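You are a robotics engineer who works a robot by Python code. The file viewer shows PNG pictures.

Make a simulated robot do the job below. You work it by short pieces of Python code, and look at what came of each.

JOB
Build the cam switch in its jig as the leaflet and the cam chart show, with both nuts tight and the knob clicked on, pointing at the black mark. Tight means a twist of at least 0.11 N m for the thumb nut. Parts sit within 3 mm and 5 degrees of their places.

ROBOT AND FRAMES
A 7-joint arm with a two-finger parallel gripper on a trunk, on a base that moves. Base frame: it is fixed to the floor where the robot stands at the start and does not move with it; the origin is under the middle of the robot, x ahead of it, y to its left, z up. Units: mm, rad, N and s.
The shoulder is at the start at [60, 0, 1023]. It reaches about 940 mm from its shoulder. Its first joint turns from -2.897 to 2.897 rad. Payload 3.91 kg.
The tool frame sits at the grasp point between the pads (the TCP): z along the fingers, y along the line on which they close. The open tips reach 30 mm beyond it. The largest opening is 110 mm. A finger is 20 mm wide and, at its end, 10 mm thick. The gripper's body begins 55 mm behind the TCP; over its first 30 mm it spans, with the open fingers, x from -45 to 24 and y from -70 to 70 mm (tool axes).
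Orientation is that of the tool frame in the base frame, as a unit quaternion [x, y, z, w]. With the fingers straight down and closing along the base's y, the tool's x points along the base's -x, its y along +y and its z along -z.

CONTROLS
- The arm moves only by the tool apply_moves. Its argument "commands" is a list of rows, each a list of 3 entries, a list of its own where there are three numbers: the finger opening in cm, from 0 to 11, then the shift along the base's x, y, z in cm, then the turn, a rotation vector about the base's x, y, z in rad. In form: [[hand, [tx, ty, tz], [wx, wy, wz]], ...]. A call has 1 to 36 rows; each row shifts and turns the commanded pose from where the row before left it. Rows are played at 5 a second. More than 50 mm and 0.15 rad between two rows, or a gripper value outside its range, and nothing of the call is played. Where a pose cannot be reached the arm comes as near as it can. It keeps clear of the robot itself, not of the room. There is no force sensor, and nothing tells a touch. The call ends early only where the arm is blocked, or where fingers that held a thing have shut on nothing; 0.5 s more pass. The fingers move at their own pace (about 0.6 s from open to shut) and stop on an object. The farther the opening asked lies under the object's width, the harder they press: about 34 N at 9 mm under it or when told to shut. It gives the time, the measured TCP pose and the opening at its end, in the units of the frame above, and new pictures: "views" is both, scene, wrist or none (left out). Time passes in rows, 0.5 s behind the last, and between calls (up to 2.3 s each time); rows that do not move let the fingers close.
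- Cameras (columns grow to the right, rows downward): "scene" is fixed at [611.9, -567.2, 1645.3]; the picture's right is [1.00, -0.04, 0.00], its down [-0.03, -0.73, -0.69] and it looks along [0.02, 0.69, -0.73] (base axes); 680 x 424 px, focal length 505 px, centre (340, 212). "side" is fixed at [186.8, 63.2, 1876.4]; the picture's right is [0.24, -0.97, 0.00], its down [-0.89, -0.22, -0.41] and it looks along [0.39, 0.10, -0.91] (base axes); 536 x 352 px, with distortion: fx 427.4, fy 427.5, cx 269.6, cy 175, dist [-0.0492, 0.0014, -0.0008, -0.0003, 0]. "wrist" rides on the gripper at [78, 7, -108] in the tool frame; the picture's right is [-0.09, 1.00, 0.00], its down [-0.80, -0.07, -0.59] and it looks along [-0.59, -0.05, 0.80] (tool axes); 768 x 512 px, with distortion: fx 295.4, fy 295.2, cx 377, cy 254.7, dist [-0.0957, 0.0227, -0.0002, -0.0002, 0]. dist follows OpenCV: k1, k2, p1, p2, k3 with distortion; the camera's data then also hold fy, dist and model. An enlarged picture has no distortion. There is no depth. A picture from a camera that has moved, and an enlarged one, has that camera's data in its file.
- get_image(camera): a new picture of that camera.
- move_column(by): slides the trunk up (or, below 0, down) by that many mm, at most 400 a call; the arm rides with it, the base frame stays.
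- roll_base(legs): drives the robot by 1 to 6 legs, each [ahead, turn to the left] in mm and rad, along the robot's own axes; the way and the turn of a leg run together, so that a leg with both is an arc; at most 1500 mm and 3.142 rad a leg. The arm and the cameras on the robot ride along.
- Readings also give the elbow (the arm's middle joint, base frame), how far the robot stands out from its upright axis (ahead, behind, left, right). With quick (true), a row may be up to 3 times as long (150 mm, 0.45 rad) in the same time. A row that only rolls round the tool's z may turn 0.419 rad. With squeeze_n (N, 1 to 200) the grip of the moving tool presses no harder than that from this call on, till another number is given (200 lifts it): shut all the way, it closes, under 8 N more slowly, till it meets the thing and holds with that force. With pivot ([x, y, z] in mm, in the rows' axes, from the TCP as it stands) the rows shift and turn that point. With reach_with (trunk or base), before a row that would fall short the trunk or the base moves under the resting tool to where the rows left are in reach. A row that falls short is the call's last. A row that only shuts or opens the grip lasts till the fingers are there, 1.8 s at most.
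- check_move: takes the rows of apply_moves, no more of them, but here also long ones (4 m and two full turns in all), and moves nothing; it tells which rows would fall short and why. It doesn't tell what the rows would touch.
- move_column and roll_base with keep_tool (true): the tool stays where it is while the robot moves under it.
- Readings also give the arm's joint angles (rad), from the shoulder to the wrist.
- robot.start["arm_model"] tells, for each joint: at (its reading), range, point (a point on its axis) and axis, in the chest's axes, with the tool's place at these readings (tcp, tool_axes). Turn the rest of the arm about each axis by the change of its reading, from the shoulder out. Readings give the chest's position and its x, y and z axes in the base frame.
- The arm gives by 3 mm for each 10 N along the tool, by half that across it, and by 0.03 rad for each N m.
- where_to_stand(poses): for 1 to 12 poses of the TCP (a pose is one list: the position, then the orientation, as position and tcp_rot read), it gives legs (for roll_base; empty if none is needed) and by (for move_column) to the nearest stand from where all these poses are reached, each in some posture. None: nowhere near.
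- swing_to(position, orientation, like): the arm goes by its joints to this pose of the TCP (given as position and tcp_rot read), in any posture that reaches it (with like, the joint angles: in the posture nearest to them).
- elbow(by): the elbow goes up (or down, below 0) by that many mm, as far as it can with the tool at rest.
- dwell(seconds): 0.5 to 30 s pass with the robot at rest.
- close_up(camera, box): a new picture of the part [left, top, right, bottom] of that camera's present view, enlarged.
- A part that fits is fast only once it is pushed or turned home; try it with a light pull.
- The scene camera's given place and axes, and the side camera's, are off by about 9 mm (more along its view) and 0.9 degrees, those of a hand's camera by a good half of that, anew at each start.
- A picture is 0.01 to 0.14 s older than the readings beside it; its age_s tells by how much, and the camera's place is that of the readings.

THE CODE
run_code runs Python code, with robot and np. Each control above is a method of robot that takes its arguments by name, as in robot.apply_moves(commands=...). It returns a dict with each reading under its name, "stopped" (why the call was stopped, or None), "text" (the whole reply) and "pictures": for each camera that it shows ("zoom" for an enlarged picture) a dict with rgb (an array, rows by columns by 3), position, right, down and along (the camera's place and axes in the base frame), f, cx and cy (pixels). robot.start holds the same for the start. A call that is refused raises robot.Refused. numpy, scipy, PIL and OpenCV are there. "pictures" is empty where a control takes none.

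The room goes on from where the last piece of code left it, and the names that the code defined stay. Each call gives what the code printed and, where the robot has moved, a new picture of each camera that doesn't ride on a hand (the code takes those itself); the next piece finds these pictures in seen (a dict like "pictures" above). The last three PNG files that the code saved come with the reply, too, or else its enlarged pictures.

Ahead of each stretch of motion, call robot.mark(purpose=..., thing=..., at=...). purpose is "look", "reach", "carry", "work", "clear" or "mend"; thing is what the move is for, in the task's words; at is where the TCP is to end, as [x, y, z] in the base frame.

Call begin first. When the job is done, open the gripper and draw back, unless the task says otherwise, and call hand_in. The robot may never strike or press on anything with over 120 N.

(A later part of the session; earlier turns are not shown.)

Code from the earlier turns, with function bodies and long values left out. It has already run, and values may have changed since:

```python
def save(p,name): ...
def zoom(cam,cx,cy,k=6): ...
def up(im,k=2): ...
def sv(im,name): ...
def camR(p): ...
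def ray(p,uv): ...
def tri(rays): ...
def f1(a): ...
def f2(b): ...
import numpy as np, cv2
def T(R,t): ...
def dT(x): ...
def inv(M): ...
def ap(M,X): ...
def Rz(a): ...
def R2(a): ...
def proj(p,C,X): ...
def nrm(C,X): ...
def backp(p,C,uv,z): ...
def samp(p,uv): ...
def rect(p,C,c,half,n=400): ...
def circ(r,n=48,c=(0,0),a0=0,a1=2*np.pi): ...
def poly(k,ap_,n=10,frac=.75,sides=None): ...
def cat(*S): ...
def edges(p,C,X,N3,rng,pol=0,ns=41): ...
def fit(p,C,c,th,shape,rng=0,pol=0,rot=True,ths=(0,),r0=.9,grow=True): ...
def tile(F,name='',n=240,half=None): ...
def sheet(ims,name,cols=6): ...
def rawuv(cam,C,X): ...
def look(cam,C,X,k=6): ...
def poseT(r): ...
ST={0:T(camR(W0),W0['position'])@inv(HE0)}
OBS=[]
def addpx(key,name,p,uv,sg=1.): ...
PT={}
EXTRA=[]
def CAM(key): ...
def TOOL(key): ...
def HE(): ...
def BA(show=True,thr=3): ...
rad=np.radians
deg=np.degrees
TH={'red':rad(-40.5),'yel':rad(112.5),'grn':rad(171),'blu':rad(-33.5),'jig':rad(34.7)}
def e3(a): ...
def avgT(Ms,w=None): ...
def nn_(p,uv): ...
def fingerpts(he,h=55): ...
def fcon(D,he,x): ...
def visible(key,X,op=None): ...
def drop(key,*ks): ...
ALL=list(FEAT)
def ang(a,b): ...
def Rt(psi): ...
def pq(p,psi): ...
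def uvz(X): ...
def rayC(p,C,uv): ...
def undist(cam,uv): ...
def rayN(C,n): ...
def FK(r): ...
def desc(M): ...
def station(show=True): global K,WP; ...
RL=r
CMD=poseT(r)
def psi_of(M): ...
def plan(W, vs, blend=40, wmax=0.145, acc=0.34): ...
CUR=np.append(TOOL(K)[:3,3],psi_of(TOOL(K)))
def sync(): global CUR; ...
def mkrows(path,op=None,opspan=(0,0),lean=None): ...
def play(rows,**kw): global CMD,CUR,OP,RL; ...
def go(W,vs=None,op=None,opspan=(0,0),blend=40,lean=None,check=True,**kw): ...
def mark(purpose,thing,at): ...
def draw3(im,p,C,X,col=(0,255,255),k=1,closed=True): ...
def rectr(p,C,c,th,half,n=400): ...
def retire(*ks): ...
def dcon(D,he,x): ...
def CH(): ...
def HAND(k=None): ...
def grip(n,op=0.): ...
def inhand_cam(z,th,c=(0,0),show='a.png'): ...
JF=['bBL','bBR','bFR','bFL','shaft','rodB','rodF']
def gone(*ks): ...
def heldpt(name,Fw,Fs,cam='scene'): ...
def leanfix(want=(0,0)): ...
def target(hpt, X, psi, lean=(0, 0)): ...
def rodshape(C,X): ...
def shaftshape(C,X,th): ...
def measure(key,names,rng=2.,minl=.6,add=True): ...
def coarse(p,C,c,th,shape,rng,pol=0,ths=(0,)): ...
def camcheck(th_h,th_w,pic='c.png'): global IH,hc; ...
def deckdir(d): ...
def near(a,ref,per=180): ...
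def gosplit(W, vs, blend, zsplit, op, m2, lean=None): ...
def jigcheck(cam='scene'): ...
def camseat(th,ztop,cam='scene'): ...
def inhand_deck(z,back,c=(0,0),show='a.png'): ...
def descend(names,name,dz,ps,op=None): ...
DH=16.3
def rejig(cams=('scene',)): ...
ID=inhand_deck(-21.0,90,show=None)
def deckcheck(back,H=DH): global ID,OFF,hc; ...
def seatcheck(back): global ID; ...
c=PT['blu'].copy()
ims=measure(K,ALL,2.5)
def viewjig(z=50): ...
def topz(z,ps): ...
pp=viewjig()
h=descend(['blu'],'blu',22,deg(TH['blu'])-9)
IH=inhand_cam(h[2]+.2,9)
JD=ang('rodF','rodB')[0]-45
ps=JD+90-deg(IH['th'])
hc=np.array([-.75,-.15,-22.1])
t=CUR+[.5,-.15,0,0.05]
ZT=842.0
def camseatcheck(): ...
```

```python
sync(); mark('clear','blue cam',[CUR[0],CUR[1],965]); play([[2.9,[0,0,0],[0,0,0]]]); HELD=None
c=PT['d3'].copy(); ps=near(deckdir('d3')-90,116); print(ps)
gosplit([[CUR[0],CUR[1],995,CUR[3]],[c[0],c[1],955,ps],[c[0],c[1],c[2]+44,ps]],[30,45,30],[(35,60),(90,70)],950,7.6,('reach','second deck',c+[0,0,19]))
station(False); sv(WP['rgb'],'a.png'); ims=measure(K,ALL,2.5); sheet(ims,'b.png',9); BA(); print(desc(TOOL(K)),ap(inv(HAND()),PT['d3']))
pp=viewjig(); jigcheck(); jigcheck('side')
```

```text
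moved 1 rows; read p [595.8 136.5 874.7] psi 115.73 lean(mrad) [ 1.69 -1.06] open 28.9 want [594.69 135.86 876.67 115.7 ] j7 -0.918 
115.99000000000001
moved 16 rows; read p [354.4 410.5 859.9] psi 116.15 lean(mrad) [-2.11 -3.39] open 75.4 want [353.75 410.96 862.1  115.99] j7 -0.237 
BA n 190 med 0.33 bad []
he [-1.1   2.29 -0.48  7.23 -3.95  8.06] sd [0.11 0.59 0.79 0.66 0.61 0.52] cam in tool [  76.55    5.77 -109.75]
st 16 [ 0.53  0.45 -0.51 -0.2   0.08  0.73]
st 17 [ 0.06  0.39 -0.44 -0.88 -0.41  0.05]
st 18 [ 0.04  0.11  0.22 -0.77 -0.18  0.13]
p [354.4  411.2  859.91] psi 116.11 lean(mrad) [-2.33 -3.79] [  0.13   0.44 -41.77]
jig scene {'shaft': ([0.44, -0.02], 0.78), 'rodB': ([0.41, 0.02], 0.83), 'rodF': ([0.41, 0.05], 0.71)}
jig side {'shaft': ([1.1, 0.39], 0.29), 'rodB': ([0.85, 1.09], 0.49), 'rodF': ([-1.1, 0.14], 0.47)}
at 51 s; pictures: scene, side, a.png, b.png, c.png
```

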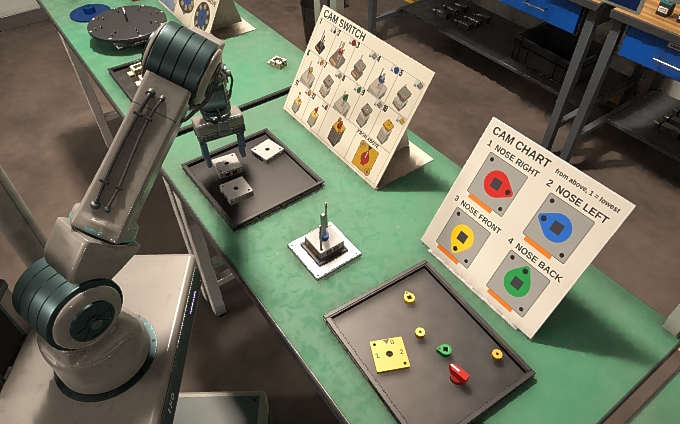

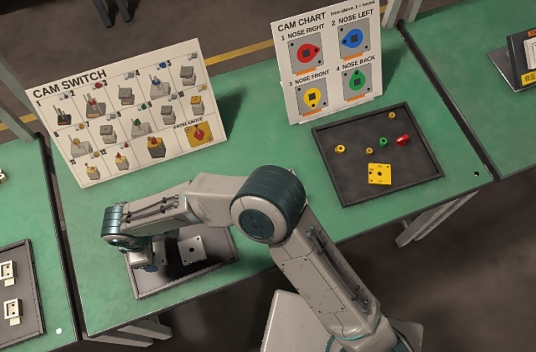

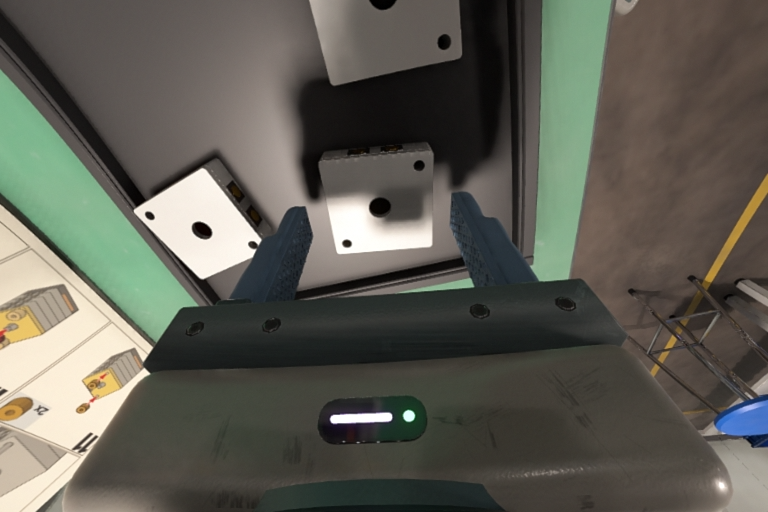

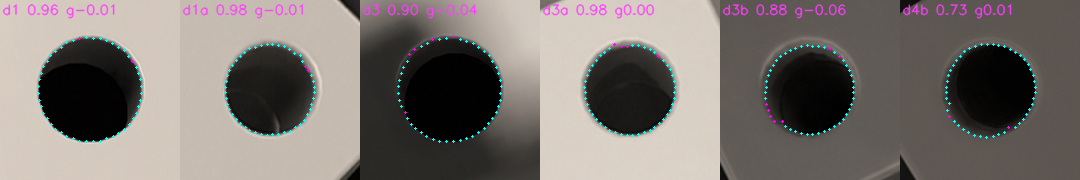

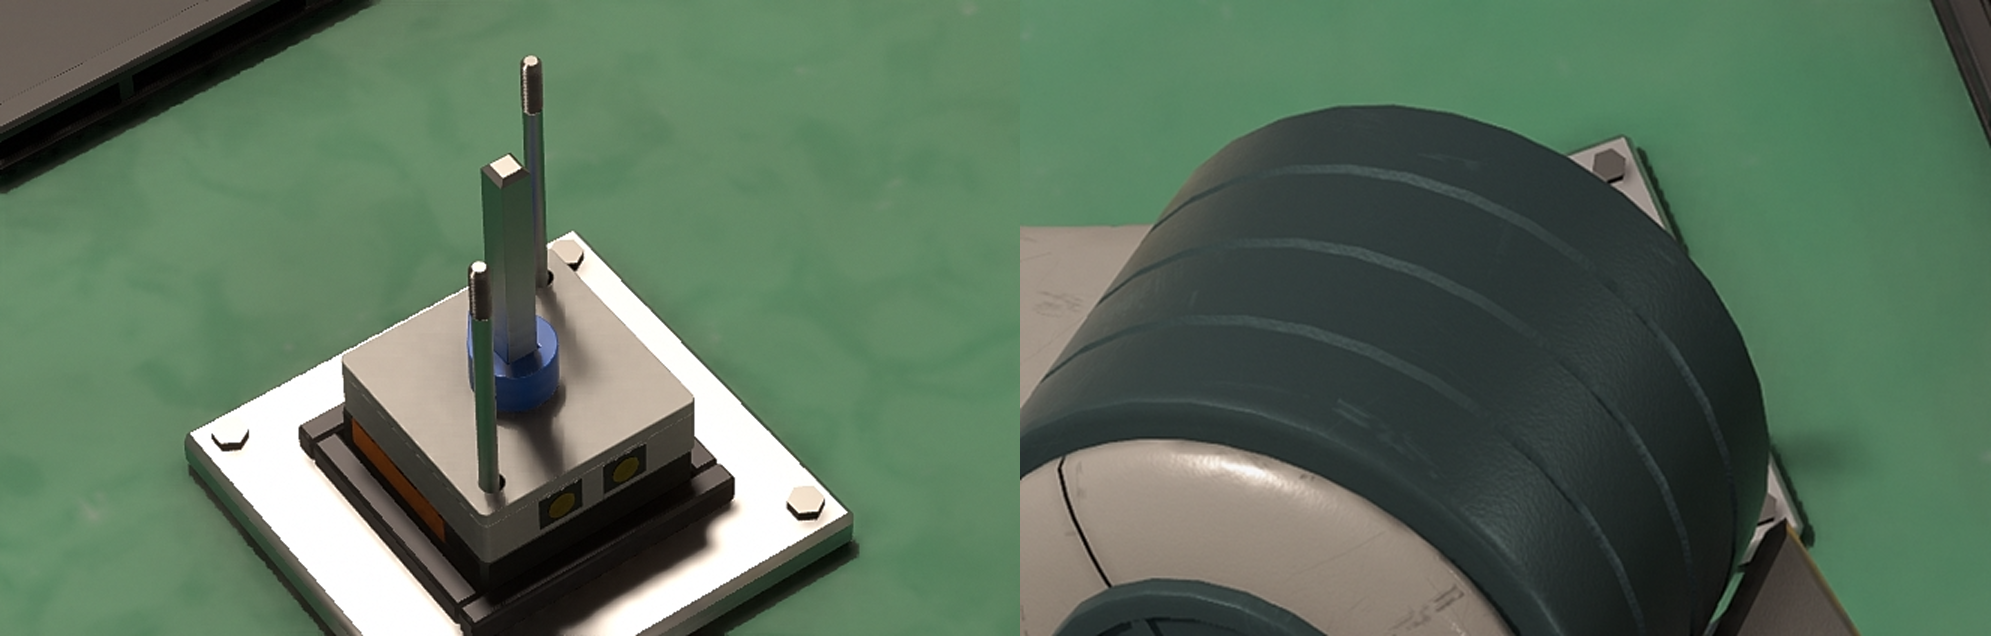

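```python
topz(841.8,pp[:1]*2) if False else None
HZ=[]
def hzcon(D,he,x):
    sts=sorted({o[0] for o in OBS if not isinstance(o[0],str)}); out=[]
    for k,n,z in HZ:
        if n in D and k in sts:
            i=sts.index(k); M=ST[k]@dT(x[18+6*i:24+6*i]); out.append((-(D[n]-M[:3,3])@M[:3,2]-z)/.3)
    return np.array(out)
EXTRA[:]=[fcon,dcon,hzcon]
_heldpt=heldpt
def heldpt(name,Fw,Fs,cam='scene'):
    n=_heldpt(name,Fw,Fs,cam); HZ.append((K,n,hc[2])); return n
def pickdeck(d,thing,ps,back,psj,dz=19,H=DH,names=None):
    global ID,hc,HELD,JD
    names=names or [d,d+'a',d+'b']
    h=descend(names,d,dz,ps)
    grip(25); gone(*names); ID=inhand_deck(h[2],back,show=None)
    L=np.linalg.norm(ID['F'][1]['c']-ID['F'][2]['c']); z=CH()[2,3]+(h[2]-CH()[2,3])*63.64/L; z=.6*(z-.15)+.4*h[2]
    ID=inhand_deck(z,back); hc=ID['c'].copy(); HELD=(30,hc[2],hc[2]-H)
    assert 57.5<RL['opening']<61.5 and abs(hc[:2]).max()<2.5 and abs(deg(ID['th'])-back)<2 and abs(z-h[2])<1.5
    sync(); JD=ang('rodF','rodB')[0]-45; ps=near(JD-deg(ID['th']),psj); s=(PT['rodB']+PT['rodF'])/2
    t=target(hc,s+[0,0,H+4.5],ps); mark('carry',thing,[t[0],t[1],ZT+H-hc[2]])
    go([[CUR[0],CUR[1],CUR[2]+20,CUR[3]],[CUR[0],CUR[1],t[2]+30,CUR[3]+.2*(ps-CUR[3])],t+[0,0,30,0],t],[22,38,45,10],blend=[6,(70,90),(60,20)],lean=leanfix())
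    deckcheck(back,H)
rejig(); pickdeck('d3','second deck',near(deckdir('d3')-90,116),90,124)
```

```text
jig moved {'shaft': [0.44, 0.02, -0.01], 'rodB': [0.41, -0.0, 0.01], 'rodF': [0.42, -0.0, 0.0]} dir 34.400000000000006
moved 4 rows; read p [354.5 410.4 838.6] psi 116.15 lean(mrad) [-2.11 -3.39] open 75.4 want [353.85 410.96 837.14 115.99] j7 -0.223 
BA n 199 med 0.34 bad []
he [-1.12  2.33 -0.47  7.29 -3.81  8.03] sd [0.1  0.59 0.78 0.65 0.59 0.5 ] cam in tool [  76.51    5.74 -109.76]
st 17 [ 0.1   0.4  -0.46 -0.89 -0.37  0.02]
st 18 [ 0.14  0.17  0.14 -0.85  0.02 -0.08]
st 19 [-0.26 -0.24  0.36 -0.3  -0.5   0.8 ]
p [354.57 410.67 838.  ] psi 116.13 lean(mrad) [-2.6  -3.45] [  0.54   0.5  -19.77]
moved 1 rows; read p [353.4 411.1 838.6] psi 116.15 lean(mrad) [-2.11 -3.39] open 59.9 want [353.85 410.96 837.14 115.99] j7 -0.223 
in hand [  0.35  -0.13 -19.77] mid [ 0.51 -0.1 ] back 90.00 L 63.78 -> z -19.49 [0.76, 0.96, 0.99] outline [ 0.33 -0.11] 89.92 g 0.03 inl 0.84
in hand [  0.3   -0.13 -19.69] mid [ 0.44 -0.1 ] back 90.03 L 63.76 -> z -19.45 [0.78, 0.94, 0.97] outline [ 0.28 -0.11] 89.94 g 0.00 inl 0.87
moved 16 rows; read p [593.6 133.9 955.5] psi 124.46 lean(mrad) [0.09 4.47] open 59.9 want [595.16 135.09 954.85 124.38] j7 -1.166 
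in hand [  0.42  -0.15 -19.69] mid [ 0.5  -0.33] back 90.13 L 63.95 -> z -19.05 [0.71, 0.99, 0.83] outline [ 0.49 -0.09] 89.95 g -0.16 inl 0.79
scene a vs pred [ 0.3  -0.33]
scene b vs pred [ 0.54 -0.46]
BA n 204 med 0.34 bad []
he [-1.14  2.12 -0.3   7.15 -3.76  8.07] sd [0.1  0.32 0.39 0.63 0.58 0.5 ] cam in tool [  76.58    5.73 -109.5 ]
st 18 [ 0.08  0.22  0.12 -0.8  -0.   -0.12]
st 19 [-0.33 -0.19  0.35 -0.23 -0.5   0.77]
st 20 [ 0.36 -0.36  0.41 -0.19 -0.6   0.43]
held a [-22.36  22.39 -19.76]
held b [ 22.72 -22.66 -19.59]
OFF [-1.19 -0.22  4.84  0.09] p [593.95 134.68 954.97] psi 124.37 lean(mrad) [0.46 5.62] err [-0.93 -0.52 -0.27] [0.026, 0.466, 0.817, 1.958, -0.429, 0.895, -1.166]
at 58 s; pictures: scene, side, a.png, b.png, c.png
```

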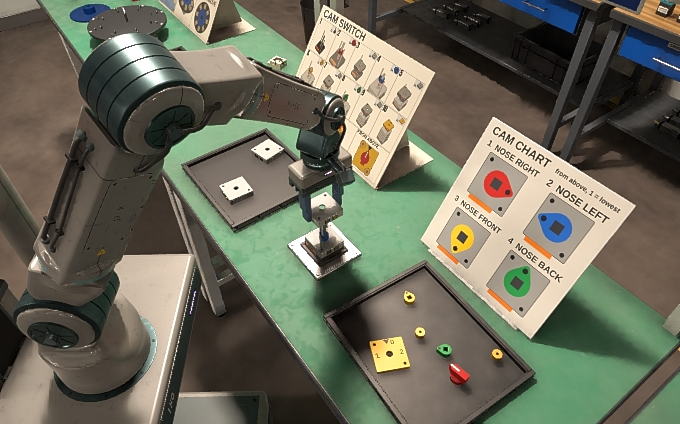

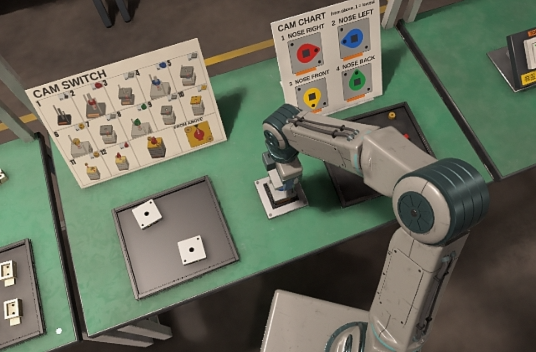

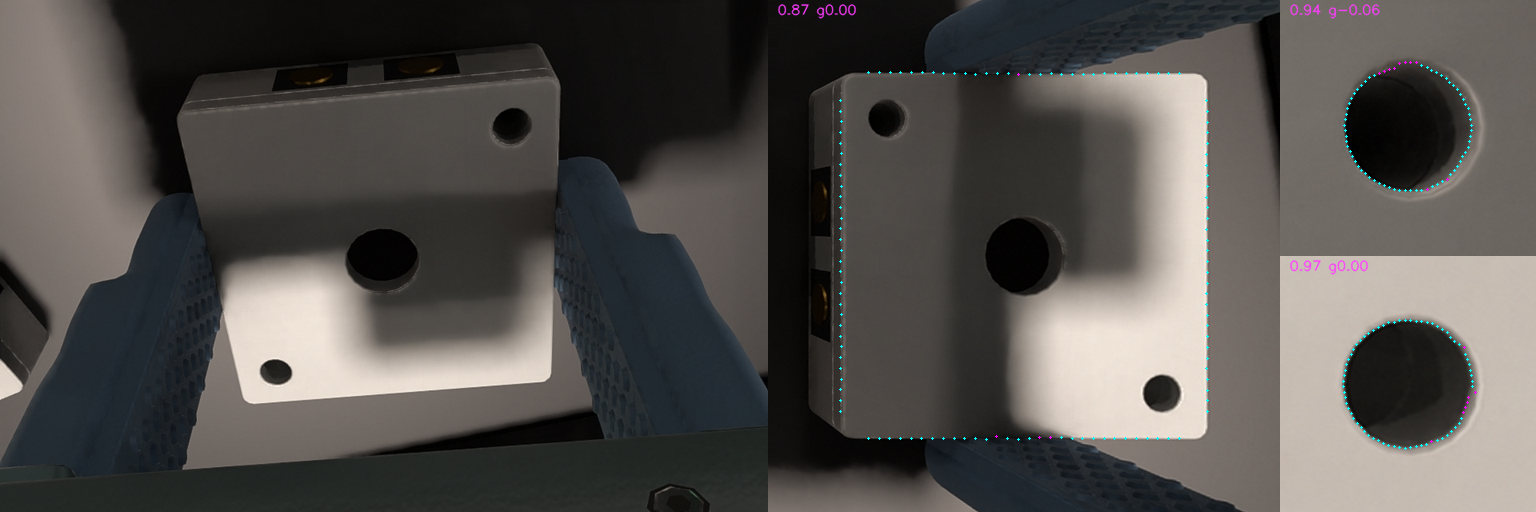

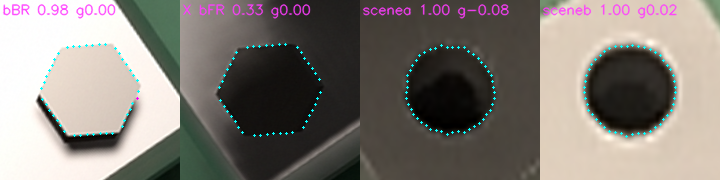

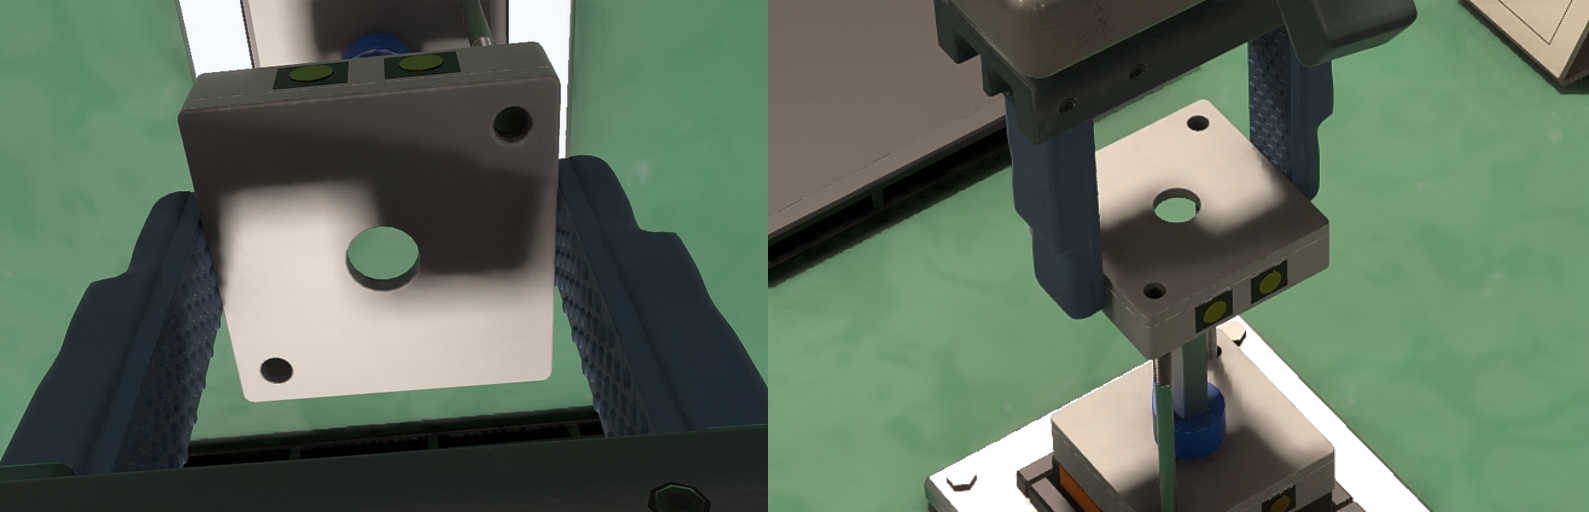

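```python
def insertdeck(back,H=DH,gain=.85):
    sync(); t=CUR+[-OFF[0]*gain,-OFF[1]*gain,-(OFF[2]-1.5),-OFF[3]*gain]; c0=ID['O']['c'].copy(); g0=ID['O']['g']
    go([t,t-[0,0,6.5,0]],[3,4],blend=.5); deckcheck(back,H)
    if np.linalg.norm(ID['O']['c']-c0)>.35 or abs(ID['O']['g']-g0)>.15 or OFF[2]>-3.6 or np.hypot(*OFF[:2])>1.2: raise RuntimeError('look first')
    sync(); t=CUR+[-OFF[0]*.6,-OFF[1]*.6,0,-OFF[3]*.6]; t[2]=ZT+H-hc[2]
    if CUR[2]-t[2]>16: go([[t[0],t[1],CUR[2]-12,t[3]],t],[7,12],blend=2,lean=np.array(leanfix())*.5)
    else: go([t],[6],lean=np.array(leanfix())*.5)
    seatcheck(back)
insertdeck(90)
```

```text
moved 5 rows; read p [596.2 134.5 943.8] psi 124.31 lean(mrad) [1.87 3.54] open 59.9 want [594.96 134.87 945.12 124.3 ] j7 -1.154 
in hand [  0.2   -0.15 -19.69] mid [ 0.29 -0.22] back 90.11 L 63.81 -> z -19.34 [0.78, 0.97, 0.83] outline [ 0.29 -0.08] 89.95 g -0.22 inl 0.79
scene a vs pred [-0.11  0.32]
scene b vs pred [0.06 0.45]
BA n 210 med 0.34 bad []
he [-1.13  2.09 -0.18  7.28 -3.77  8.1 ] sd [0.1  0.26 0.3  0.61 0.57 0.49] cam in tool [  76.53    5.73 -109.38]
st 19 [-0.28 -0.21  0.37 -0.26 -0.5   0.74]
st 20 [ 0.41 -0.35  0.51 -0.01 -0.67  0.34]
st 21 [-0.31  0.02 -0.65 -0.17  0.43  0.44]
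held a [-22.38  22.38 -19.76]
held b [ 22.65 -22.63 -19.56]
OFF [ 0.26 -0.36 -4.87 -0.01] p [595.29 134.71 945.09] psi 124.29 lean(mrad) [1.62 4.22] err [-0.61 -0.68 -0.3 ] [0.016, 0.483, 0.801, 1.965, -0.447, 0.874, -1.154]
moved 9 rows; read p [595.  135.3 880. ] psi 124.31 lean(mrad) [ 0. -0.] open 59.9 want [595.13 134.93 877.99 124.29] j7 -1.058 
in hand [  0.22  -0.12 -19.69] mid [ 0.22 -0.19] back 89.97 L 63.68 -> z -19.61 [0.64, 0.83, 0.65] outline [ 0.11 -0.09] 89.96 g -0.15 inl 0.63
p [595.07 135.12 879.22] psi 124.34 lean(mrad) [0.49 0.56] err [-0.67 -0.49  0.93] top [595.01 135.45 859.53]
at 61 s; pictures: scene, side, b.png, c.png
```

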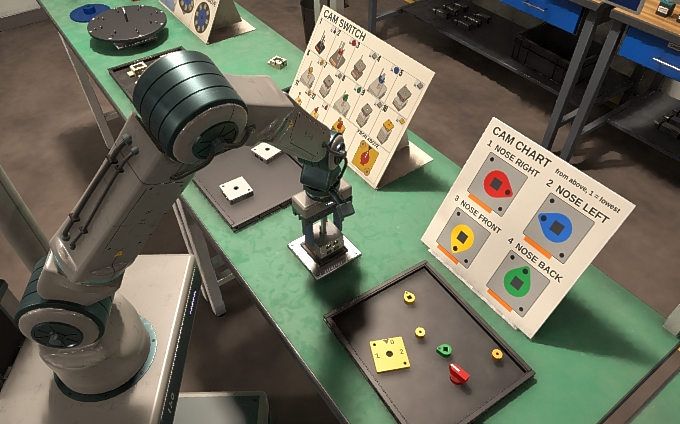

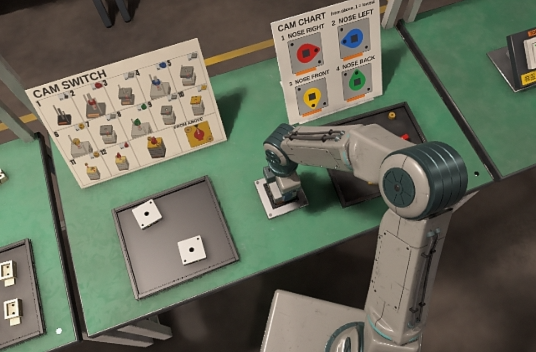

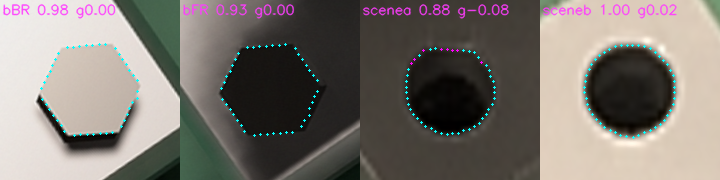

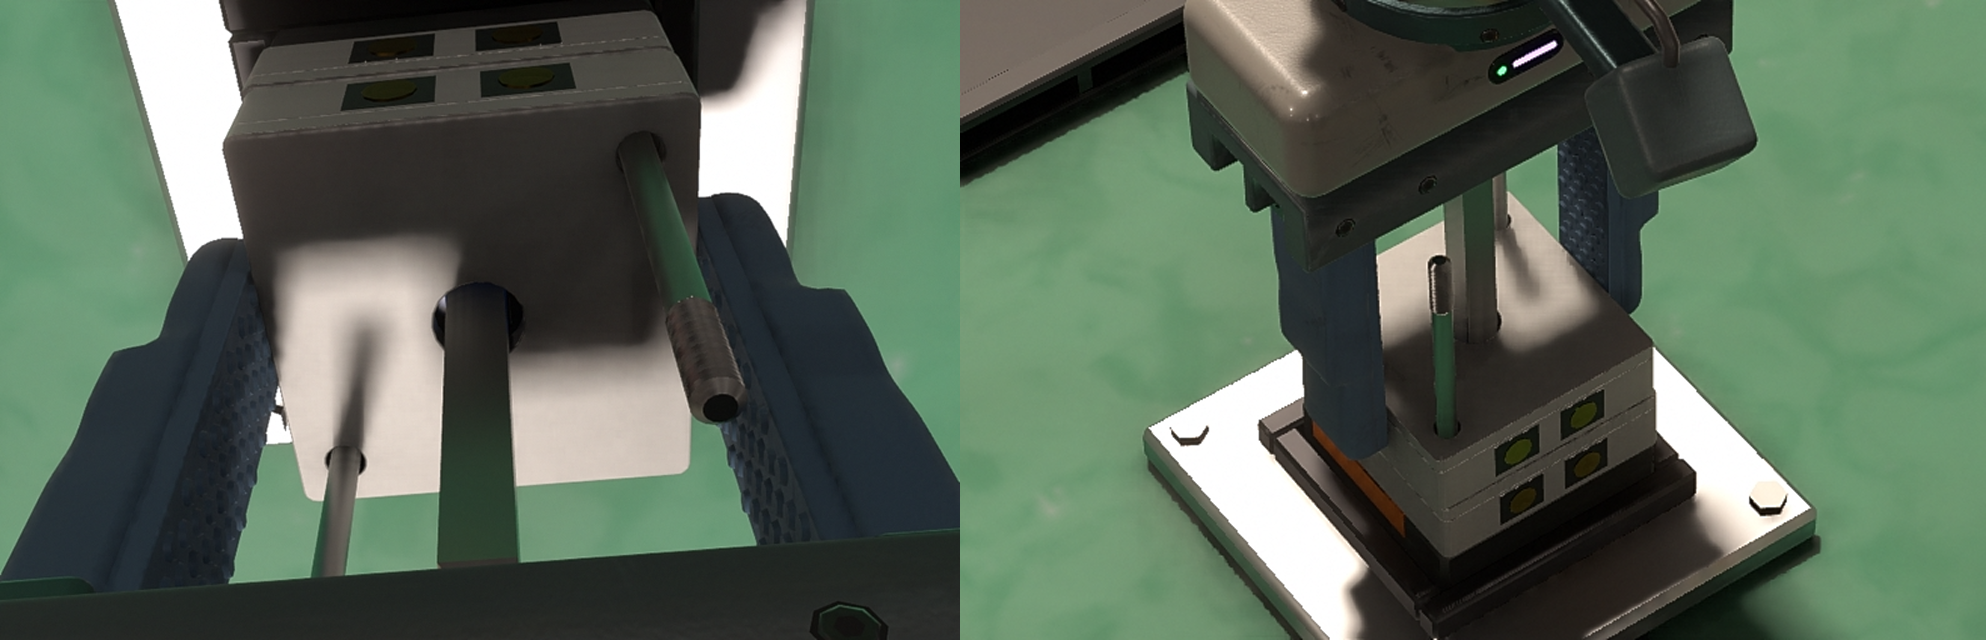

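```python
DH=17.; ZT=859.5; CAMH=12.1
sync(); mark('clear','second deck',[CUR[0],CUR[1],965]); play([[7.0,[0,0,0],[0,0,0]]]); HELD=None
c=PT['yel'].copy(); ps=deg(TH['yel'])-9
gosplit([[CUR[0],CUR[1],995,CUR[3]],[c[0],c[1],965,ps],[c[0],c[1],c[2]+44,ps]],[30,45,30],[(35,60),(70,70)],965,3.4,('reach','yellow cam',c+[0,0,22]))
station(False); sv(WP['rgb'],'a.png'); ims=measure(K,[k for k in ALL if k not in ('shaft','rodB','rodF')],2.5); sheet(ims,'b.png',9); BA(); print(desc(TOOL(K)),ap(inv(HAND()),PT['yel']),RL['joint angles'])
pp=viewjig(); jigcheck(); jigcheck('side')
```

```text
moved 1 rows; read p [595.  135.4 879.7] psi 124.31 lean(mrad) [ 0. -0.] open 69.8 want [595.07 135.12 879.22 124.34] j7 -1.058 
moved 13 rows; read p [759.3   1.8 855.4] psi 103.81 lean(mrad) [ 1.57 -1.23] open 34.1 want [759.94   2.13 857.12 103.7 ] j7 -1.169 
BA n 216 med 0.33 bad []
he [-1.14  2.08 -0.22  7.25 -3.73  8.12] sd [0.1  0.25 0.3  0.6  0.56 0.48] cam in tool [  76.56    5.73 -109.41]
st 21 [-0.35  0.02 -0.71 -0.13  0.38  0.41]
st 22 [ 0.61  0.09  0.68 -0.2   0.13  0.35]
st 23 [-0.3   0.12 -0.16 -0.29 -0.1  -0.03]
p [759.6    2.41 855.55] psi 103.79 lean(mrad) [ 1.03 -0.91] [ -0.37  -0.37 -42.46] [0.145, 0.791, 0.567, 1.66, -0.536, 0.85, -1.169]
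jig scene {'shaft': ([0.18, 0.09], 0.62), 'rodB': ([0.86, -0.06], 0.36), 'rodF': ([-0.02, 0.13], 0.82)}
jig side {'shaft': ([0.01, 0.2], 0.96), 'rodB': ([0.27, 0.22], 0.74), 'rodF': ([0.05, 0.21], 0.69)}
at 65 s; pictures: scene, side, a.png, b.png, c.png
```

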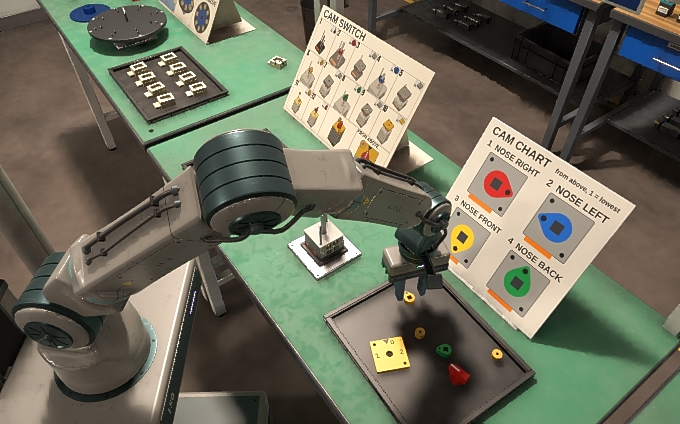

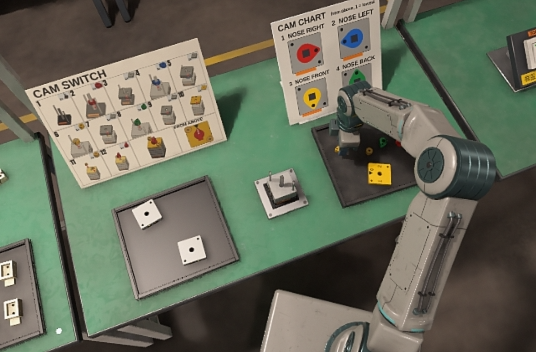

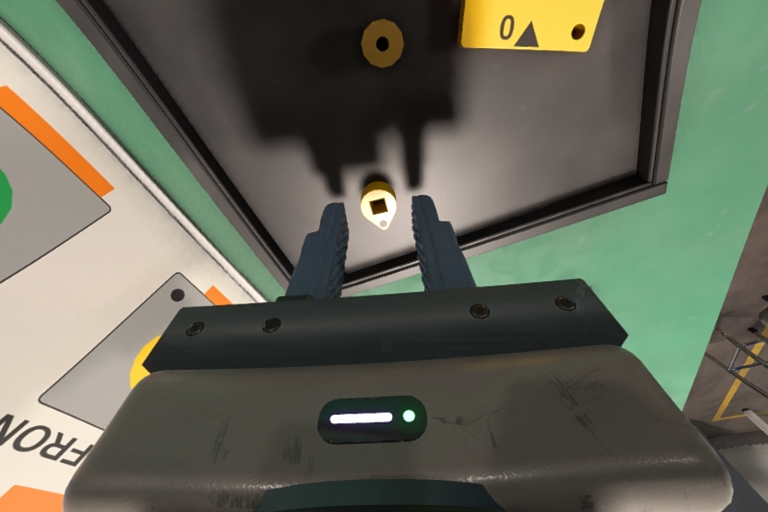

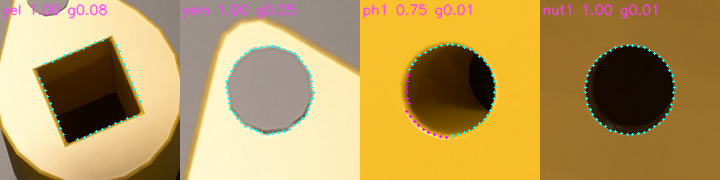

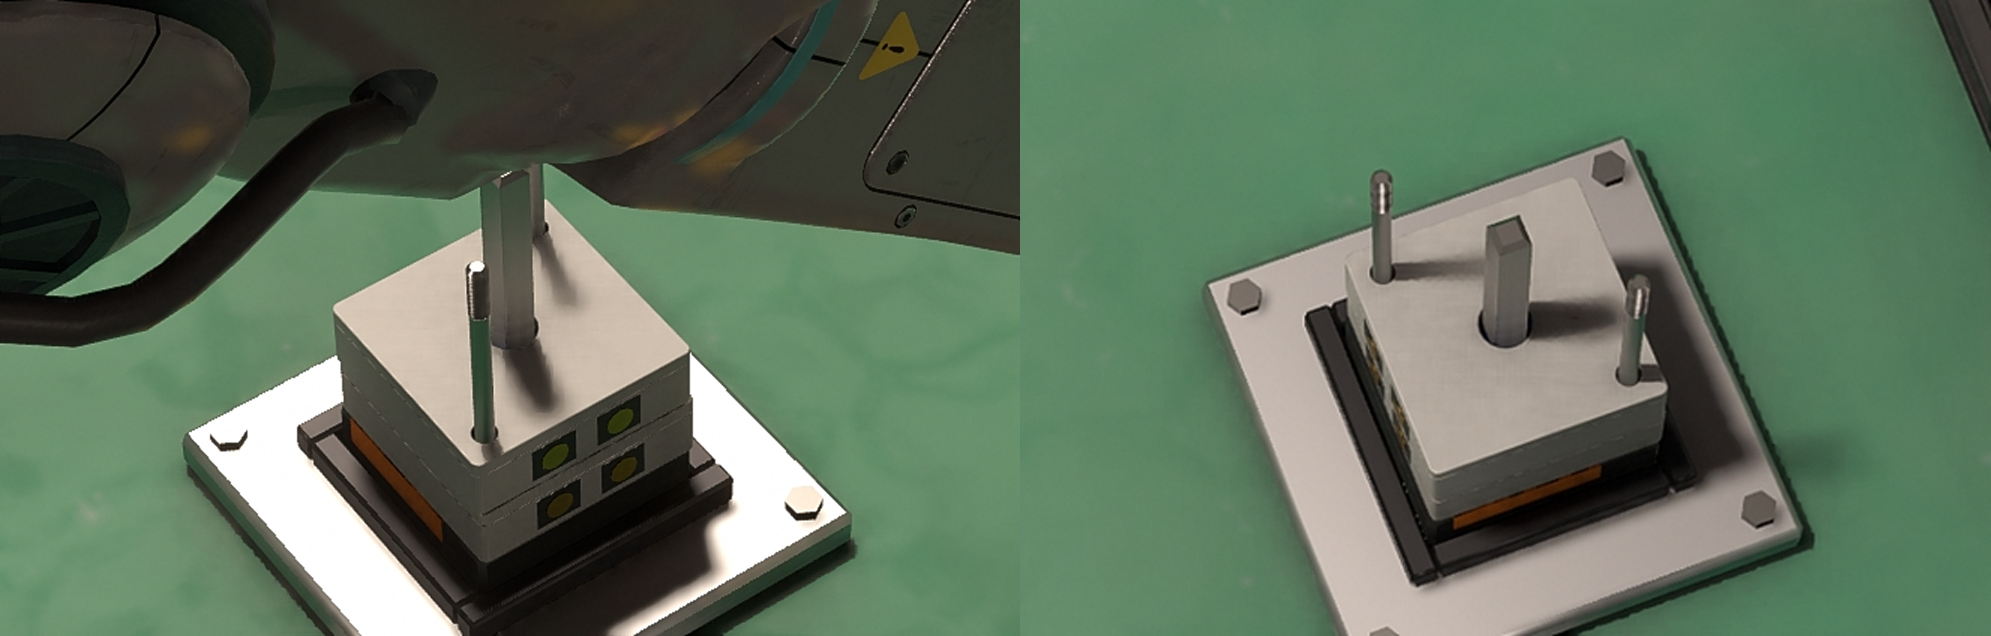

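```python
def camcheck(th_h,th_w,pic='c.png'):
    global IH,hc,OFF
    station(False); IH=inhand_cam(hc[2],th_h,c=hc[:2],show=None)
    ims=measure(K,JF,2); BA(False)
    X=ap(HAND(),IH['c']); p=look('scene',CAM('scene'),X,6)
    F=fit(p,CAM('scene'),X,rad(th_w),poly(4,4.42),rng=2)
    print('pred',X-PT['shaft'],'scene',F['c']-PT['shaft'],deg(F['th']),F['inl'])
    if F['inl']>.8 and IH['inl']>.7 and abs(F['g'])<.2: n=heldpt('c',IH,F)
    Gw=fit(IH['p'],CH(),IH['c']+11.55*e3(IH['th']),0,circ(2.4),rng=.6,rot=False,r0=.4); Y=ap(HAND(),Gw['c'])
    G=fit(p,CAM('scene'),Y,0,circ(2.4),rng=1.5,rot=False,r0=.5); print('dot',G['c']-Y,G['inl'])
    if G['inl']>.85 and Gw['inl']>.7 and abs(G['g'])<.2: heldpt('n',Gw,G)
    BA(); X=ap(HAND(),(IH['c']+hc)/2); JD=ang('rodF','rodB')[0]-45
    OFF=np.append(X-PT['shaft']-[0,0,CAMH],near(psi_of(TOOL(K))+deg(IH['th'])-JD,0,90))
    print('OFF',OFF,desc(TOOL(K)),'err',TOOL(K)[:3,3]-CMD[:3,3],RL['joint angles'])
    sheet(ims+[tile(F,'',180),tile(G,'',180),tile(IH,'',180)],'b.png',9); sv(np.hstack([IH['p']['rgb'],cv2.resize(up(p['rgb'],1),(821,512))]),pic)
def pickcam(k,thing,th_h,nose):
    global IH,hc,HELD,JD
    h=descend([k],k,22,deg(TH[k])-th_h)
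    grip(20); gone(k,k+'n'); IH=inhand_cam(h[2],th_h); hc=IH['c'].copy(); HELD=(11,hc[2],hc[2]-12)
    assert 19<RL['opening']<21.5 and abs(hc[:2]).max()<2.5 and abs(deg(IH['th'])-th_h)<4
    sync(); JD=ang('rodF','rodB')[0]-45; ps=JD+nose-deg(IH['th']); t=target(hc,PT['shaft']+[0,0,CAMH+4.5],ps)
    mark('carry',thing,[t[0],t[1],ZT+CAMH-hc[2]])
    go([[CUR[0],CUR[1],CUR[2]+15,CUR[3]],[CUR[0],CUR[1],t[2]+30,CUR[3]+.35*(ps-CUR[3])],t+[0,0,30,0],t],[20,40,45,10],blend=[5,(70,70),(60,20)],lean=leanfix())
    camcheck(th_h,JD+nose)
rejig(('side',)); pickcam('yel','yellow cam',9,180)
```

```text
jig moved {'shaft': [0.07, 0.2, -0.0], 'rodB': [0.2, 0.18, 0.01], 'rodF': [-0.01, 0.21, 0.0]} dir 34.209999999999994
moved 4 rows; read p [760.7   1.6 835.9] psi 103.32 lean(mrad) [ 1.57 -1.24] open 34.1 want [760.08   2.1  835.1  103.7 ] j7 -1.148 
BA n 223 med 0.35 bad [((4, 'yel'), 5.0)]
he [-1.14  2.07 -0.22  7.22 -3.71  8.06] sd [0.1  0.25 0.3  0.59 0.55 0.48] cam in tool [  76.57    5.73 -109.4 ]
st 22 [ 0.59  0.09  0.67 -0.19  0.12  0.35]
st 23 [-0.33  0.12 -0.18 -0.16 -0.19 -0.  ]
st 24 [ 0.22  0.11  0.12 -0.22  0.11 -0.08]
p [760.18   2.27 835.8 ] psi 103.23 lean(mrad) [ 2.32 -0.83] [ -0.09   0.09 -22.69]
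moved 1 rows; read p [760.8   1.4 835.8] psi 103.32 lean(mrad) [ 1.57 -1.24] open 19.8 want [760.08   2.1  835.1  103.7 ] j7 -1.148 
in hand [  1.04  -0.29 -22.69] th 9.65 g 0.132 inl 1.00 dot 10.31 11.59
moved 17 rows; read p [595.4 135.8 953.9] psi -155.18 lean(mrad) [-4.33  1.09] open 19.7 want [596.18 135.79 951.76 204.56] j7 -2.358 
in hand [  0.96  -0.18 -22.69] th 9.53 g 0.058 inl 0.91 dot 9.65 11.63
pred [ 0.06 -0.89 17.28] scene [ 0.34 -0.57 17.28] 215.07221376937696 0.525
dot [0.44 0.4  0.  ] 1.0
BA n 229 med 0.35 bad [((4, 'yel'), 5.1)]
he [-1.13  1.93 -0.09  7.16 -3.8   8.04] sd [0.09 0.2  0.22 0.57 0.53 0.47] cam in tool [  76.6     5.75 -109.22]
st 23 [-0.36  0.12 -0.21 -0.19 -0.19 -0.01]
st 24 [ 0.19  0.11  0.1  -0.25  0.13 -0.09]
st 25 [ 0.32  0.45  0.46  0.21 -0.84  0.58]
OFF [ 0.08 -0.88  5.41 -0.02] p [596.24 134.96 952.52] psi -155.20 lean(mrad) [-5.08 -0.36] err [-0.87 -0.87  0.82] [0.225, 0.635, 1.131, 1.948, -0.682, 1.012, -2.358]
at 71 s; pictures: scene, side, a.png, b.png, c.png
```

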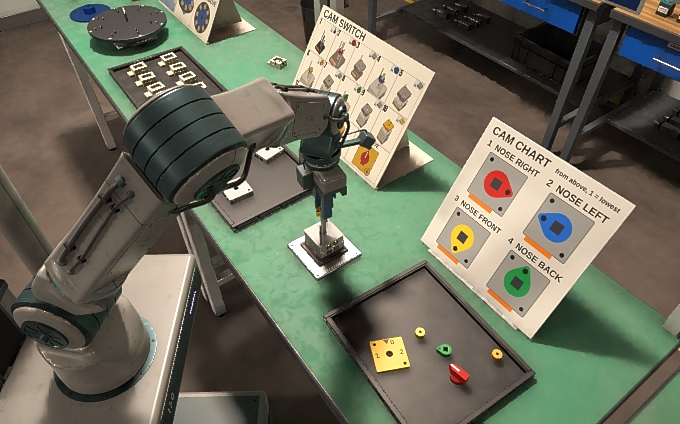

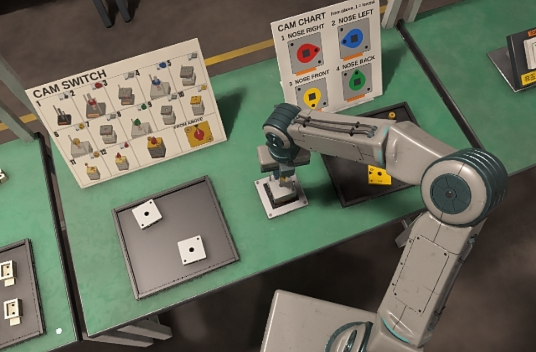

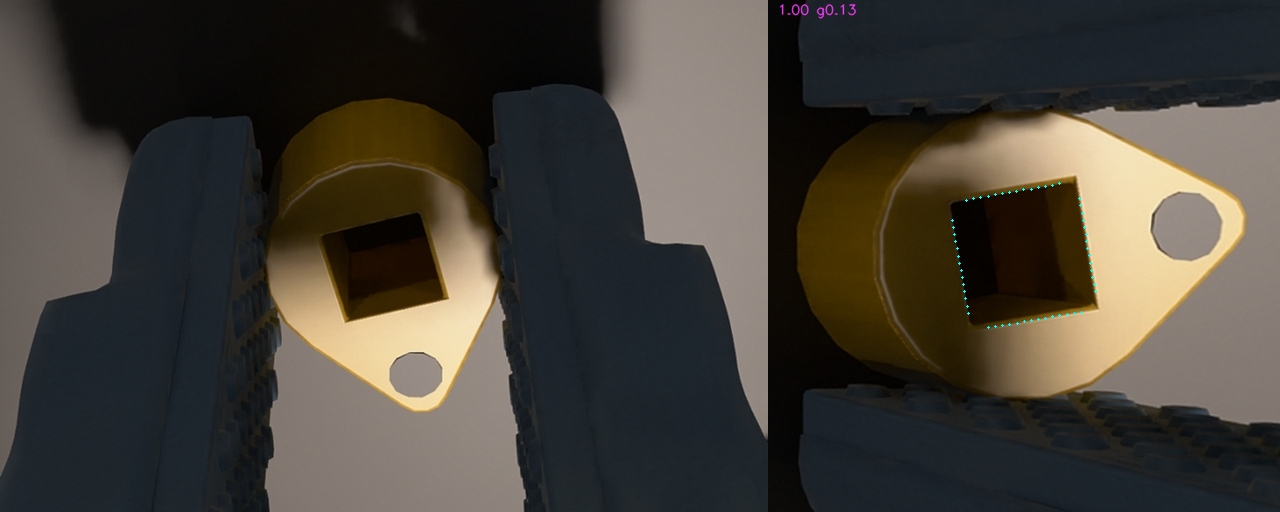

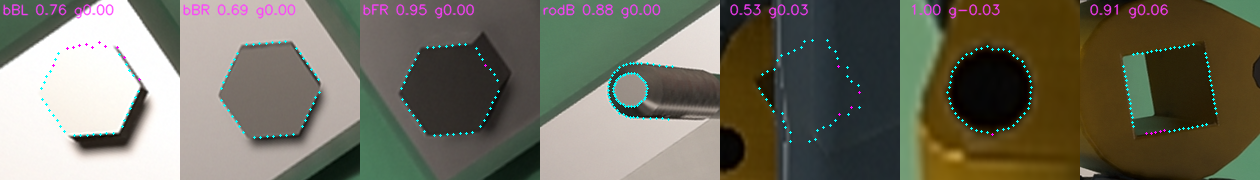

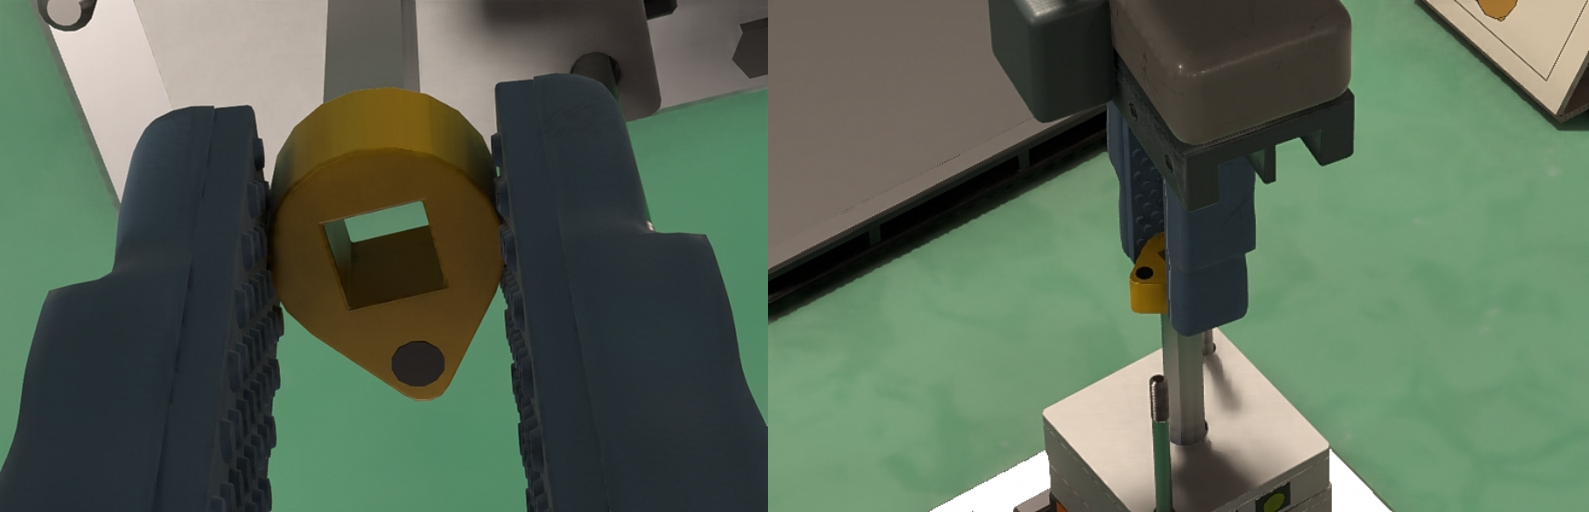

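```python
drop(4,'yel')
def insertcam(gain=.85):
    sync(); t=CUR+[-OFF[0]*gain,-OFF[1]*gain,-(OFF[2]-1.5),-OFF[3]*gain]
    go([t,t-[0,0,7.5,0],[t[0],t[1],ZT+CAMH-hc[2]+.1,t[3]]],[3,4,12],blend=[.5,2],lean=np.array(leanfix())*.5); camseatcheck()
print(ap(inv(HAND()),PT['h%dn'%K])); OFF[:2]+=[.1,.05]; insertcam()
```

```text
[ 12.15   1.8  -22.53]
moved 9 rows; read p [596.3 137.5 891.9] psi -155.18 lean(mrad) [ 2.38 -1.52] open 19.7 want [596.09 135.66 894.39 204.82] j7 -2.271 
p [596.05 136.29 894.11] psi -155.22 lean(mrad) [ 2.5  -2.05] err [-0.91 -0.24  0.54] top [595.04 136.08 871.42] [0.141, 0.712, 1.016, 1.997, -0.796, 0.895, -2.271]
at 73 s; pictures: scene, side, c.png
```

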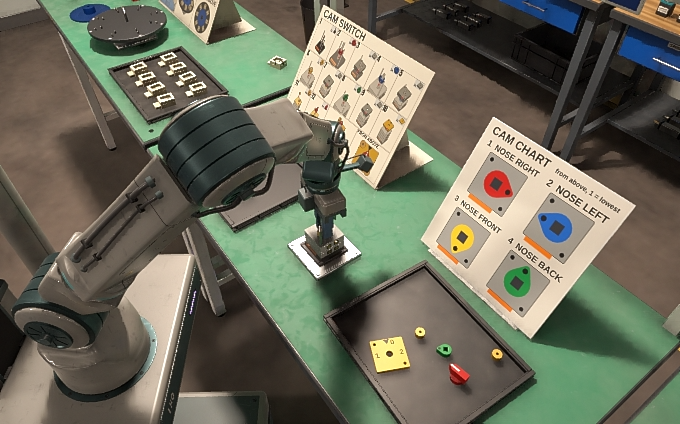

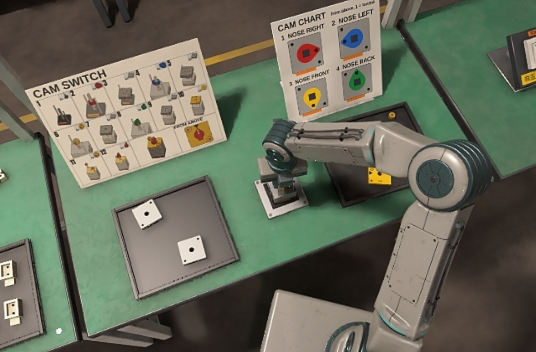

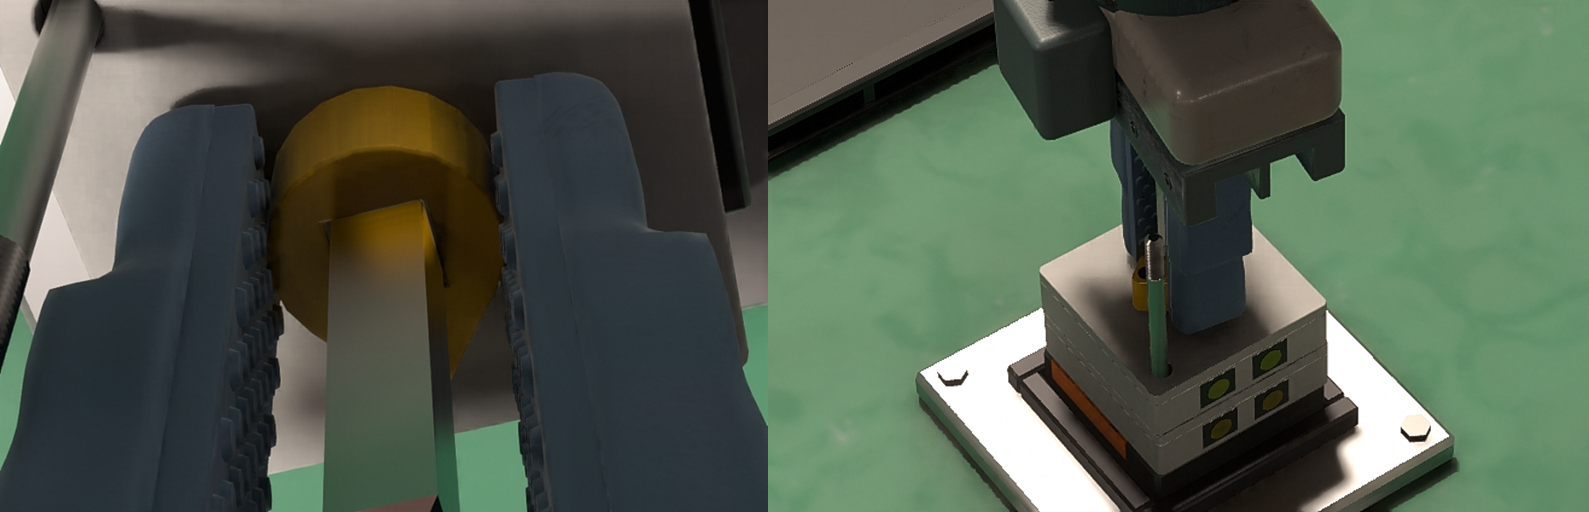

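```python
sync(); mark('clear','yellow cam',[CUR[0],CUR[1],965]); play([[2.9,[0,0,0],[0,0,0]]]); HELD=None
c=PT['d4'].copy(); ps=near(deckdir('d4')-90,212); print(ps)
gosplit([[CUR[0],CUR[1],995,CUR[3]],[c[0],c[1],955,ps],[c[0],c[1],c[2]+44,ps]],[30,45,30],[(35,60),(90,70)],950,7.6,('reach','third deck',c+[0,0,19]))
def hover(k):
    station(False); sv(WP['rgb'],'a.png'); ims=measure(K,[k for k in ALL if k not in ('shaft','rodB','rodF')],2.5); sheet(ims,'b.png',9); BA(); print(desc(TOOL(K)),ap(inv(HAND()),PT[k]),RL['joint angles'])
    pp=viewjig(); jigcheck(); jigcheck('side'); return pp
pp=hover('d4')
```

```text
moved 1 rows; read p [596.4 137.5 891.8] psi -155.18 lean(mrad) [ 2.38 -1.52] open 28.8 want [596.05 136.29 894.11 204.78] j7 -2.271 
212.12
moved 14 rows; read p [386.7 319.1 862.5] psi -147.95 lean(mrad) [ 4.4  -0.82] open 76.2 want [387.48 319.26 861.71 212.12] j7 -1.773 
BA n 235 med 0.34 bad []
he [-1.13  1.96 -0.1   7.4  -3.74  7.98] sd [0.09 0.19 0.22 0.54 0.52 0.46] cam in tool [  76.58    5.74 -109.24]
st 25 [ 0.29  0.39  0.5   0.3  -0.91  0.65]
st 26 [-0.07  0.97 -0.95 -0.9   0.66  0.53]
st 27 [ 0.34 -0.21  0.62 -0.25  0.1  -0.17]
p [387.49 320.02 861.7 ] psi -148.02 lean(mrad) [ 2.7  -1.77] [  0.54   0.56 -43.88] [-0.539, 0.794, 0.937, 1.932, -0.852, 0.876, -1.773]
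jig scene {'shaft': ([0.16, 0.03], 0.85), 'rodB': ([0.11, 0.04], 0.81), 'rodF': ([0.18, 0.05], 0.79)}
jig side {'shaft': ([-1.29, -0.8], 0.35), 'rodB': ([1.04, 1.25], 0.42), 'rodF': ([1.36, -1.0], 0.32)}
at 77 s; pictures: scene, side, a.png, b.png, c.png
```

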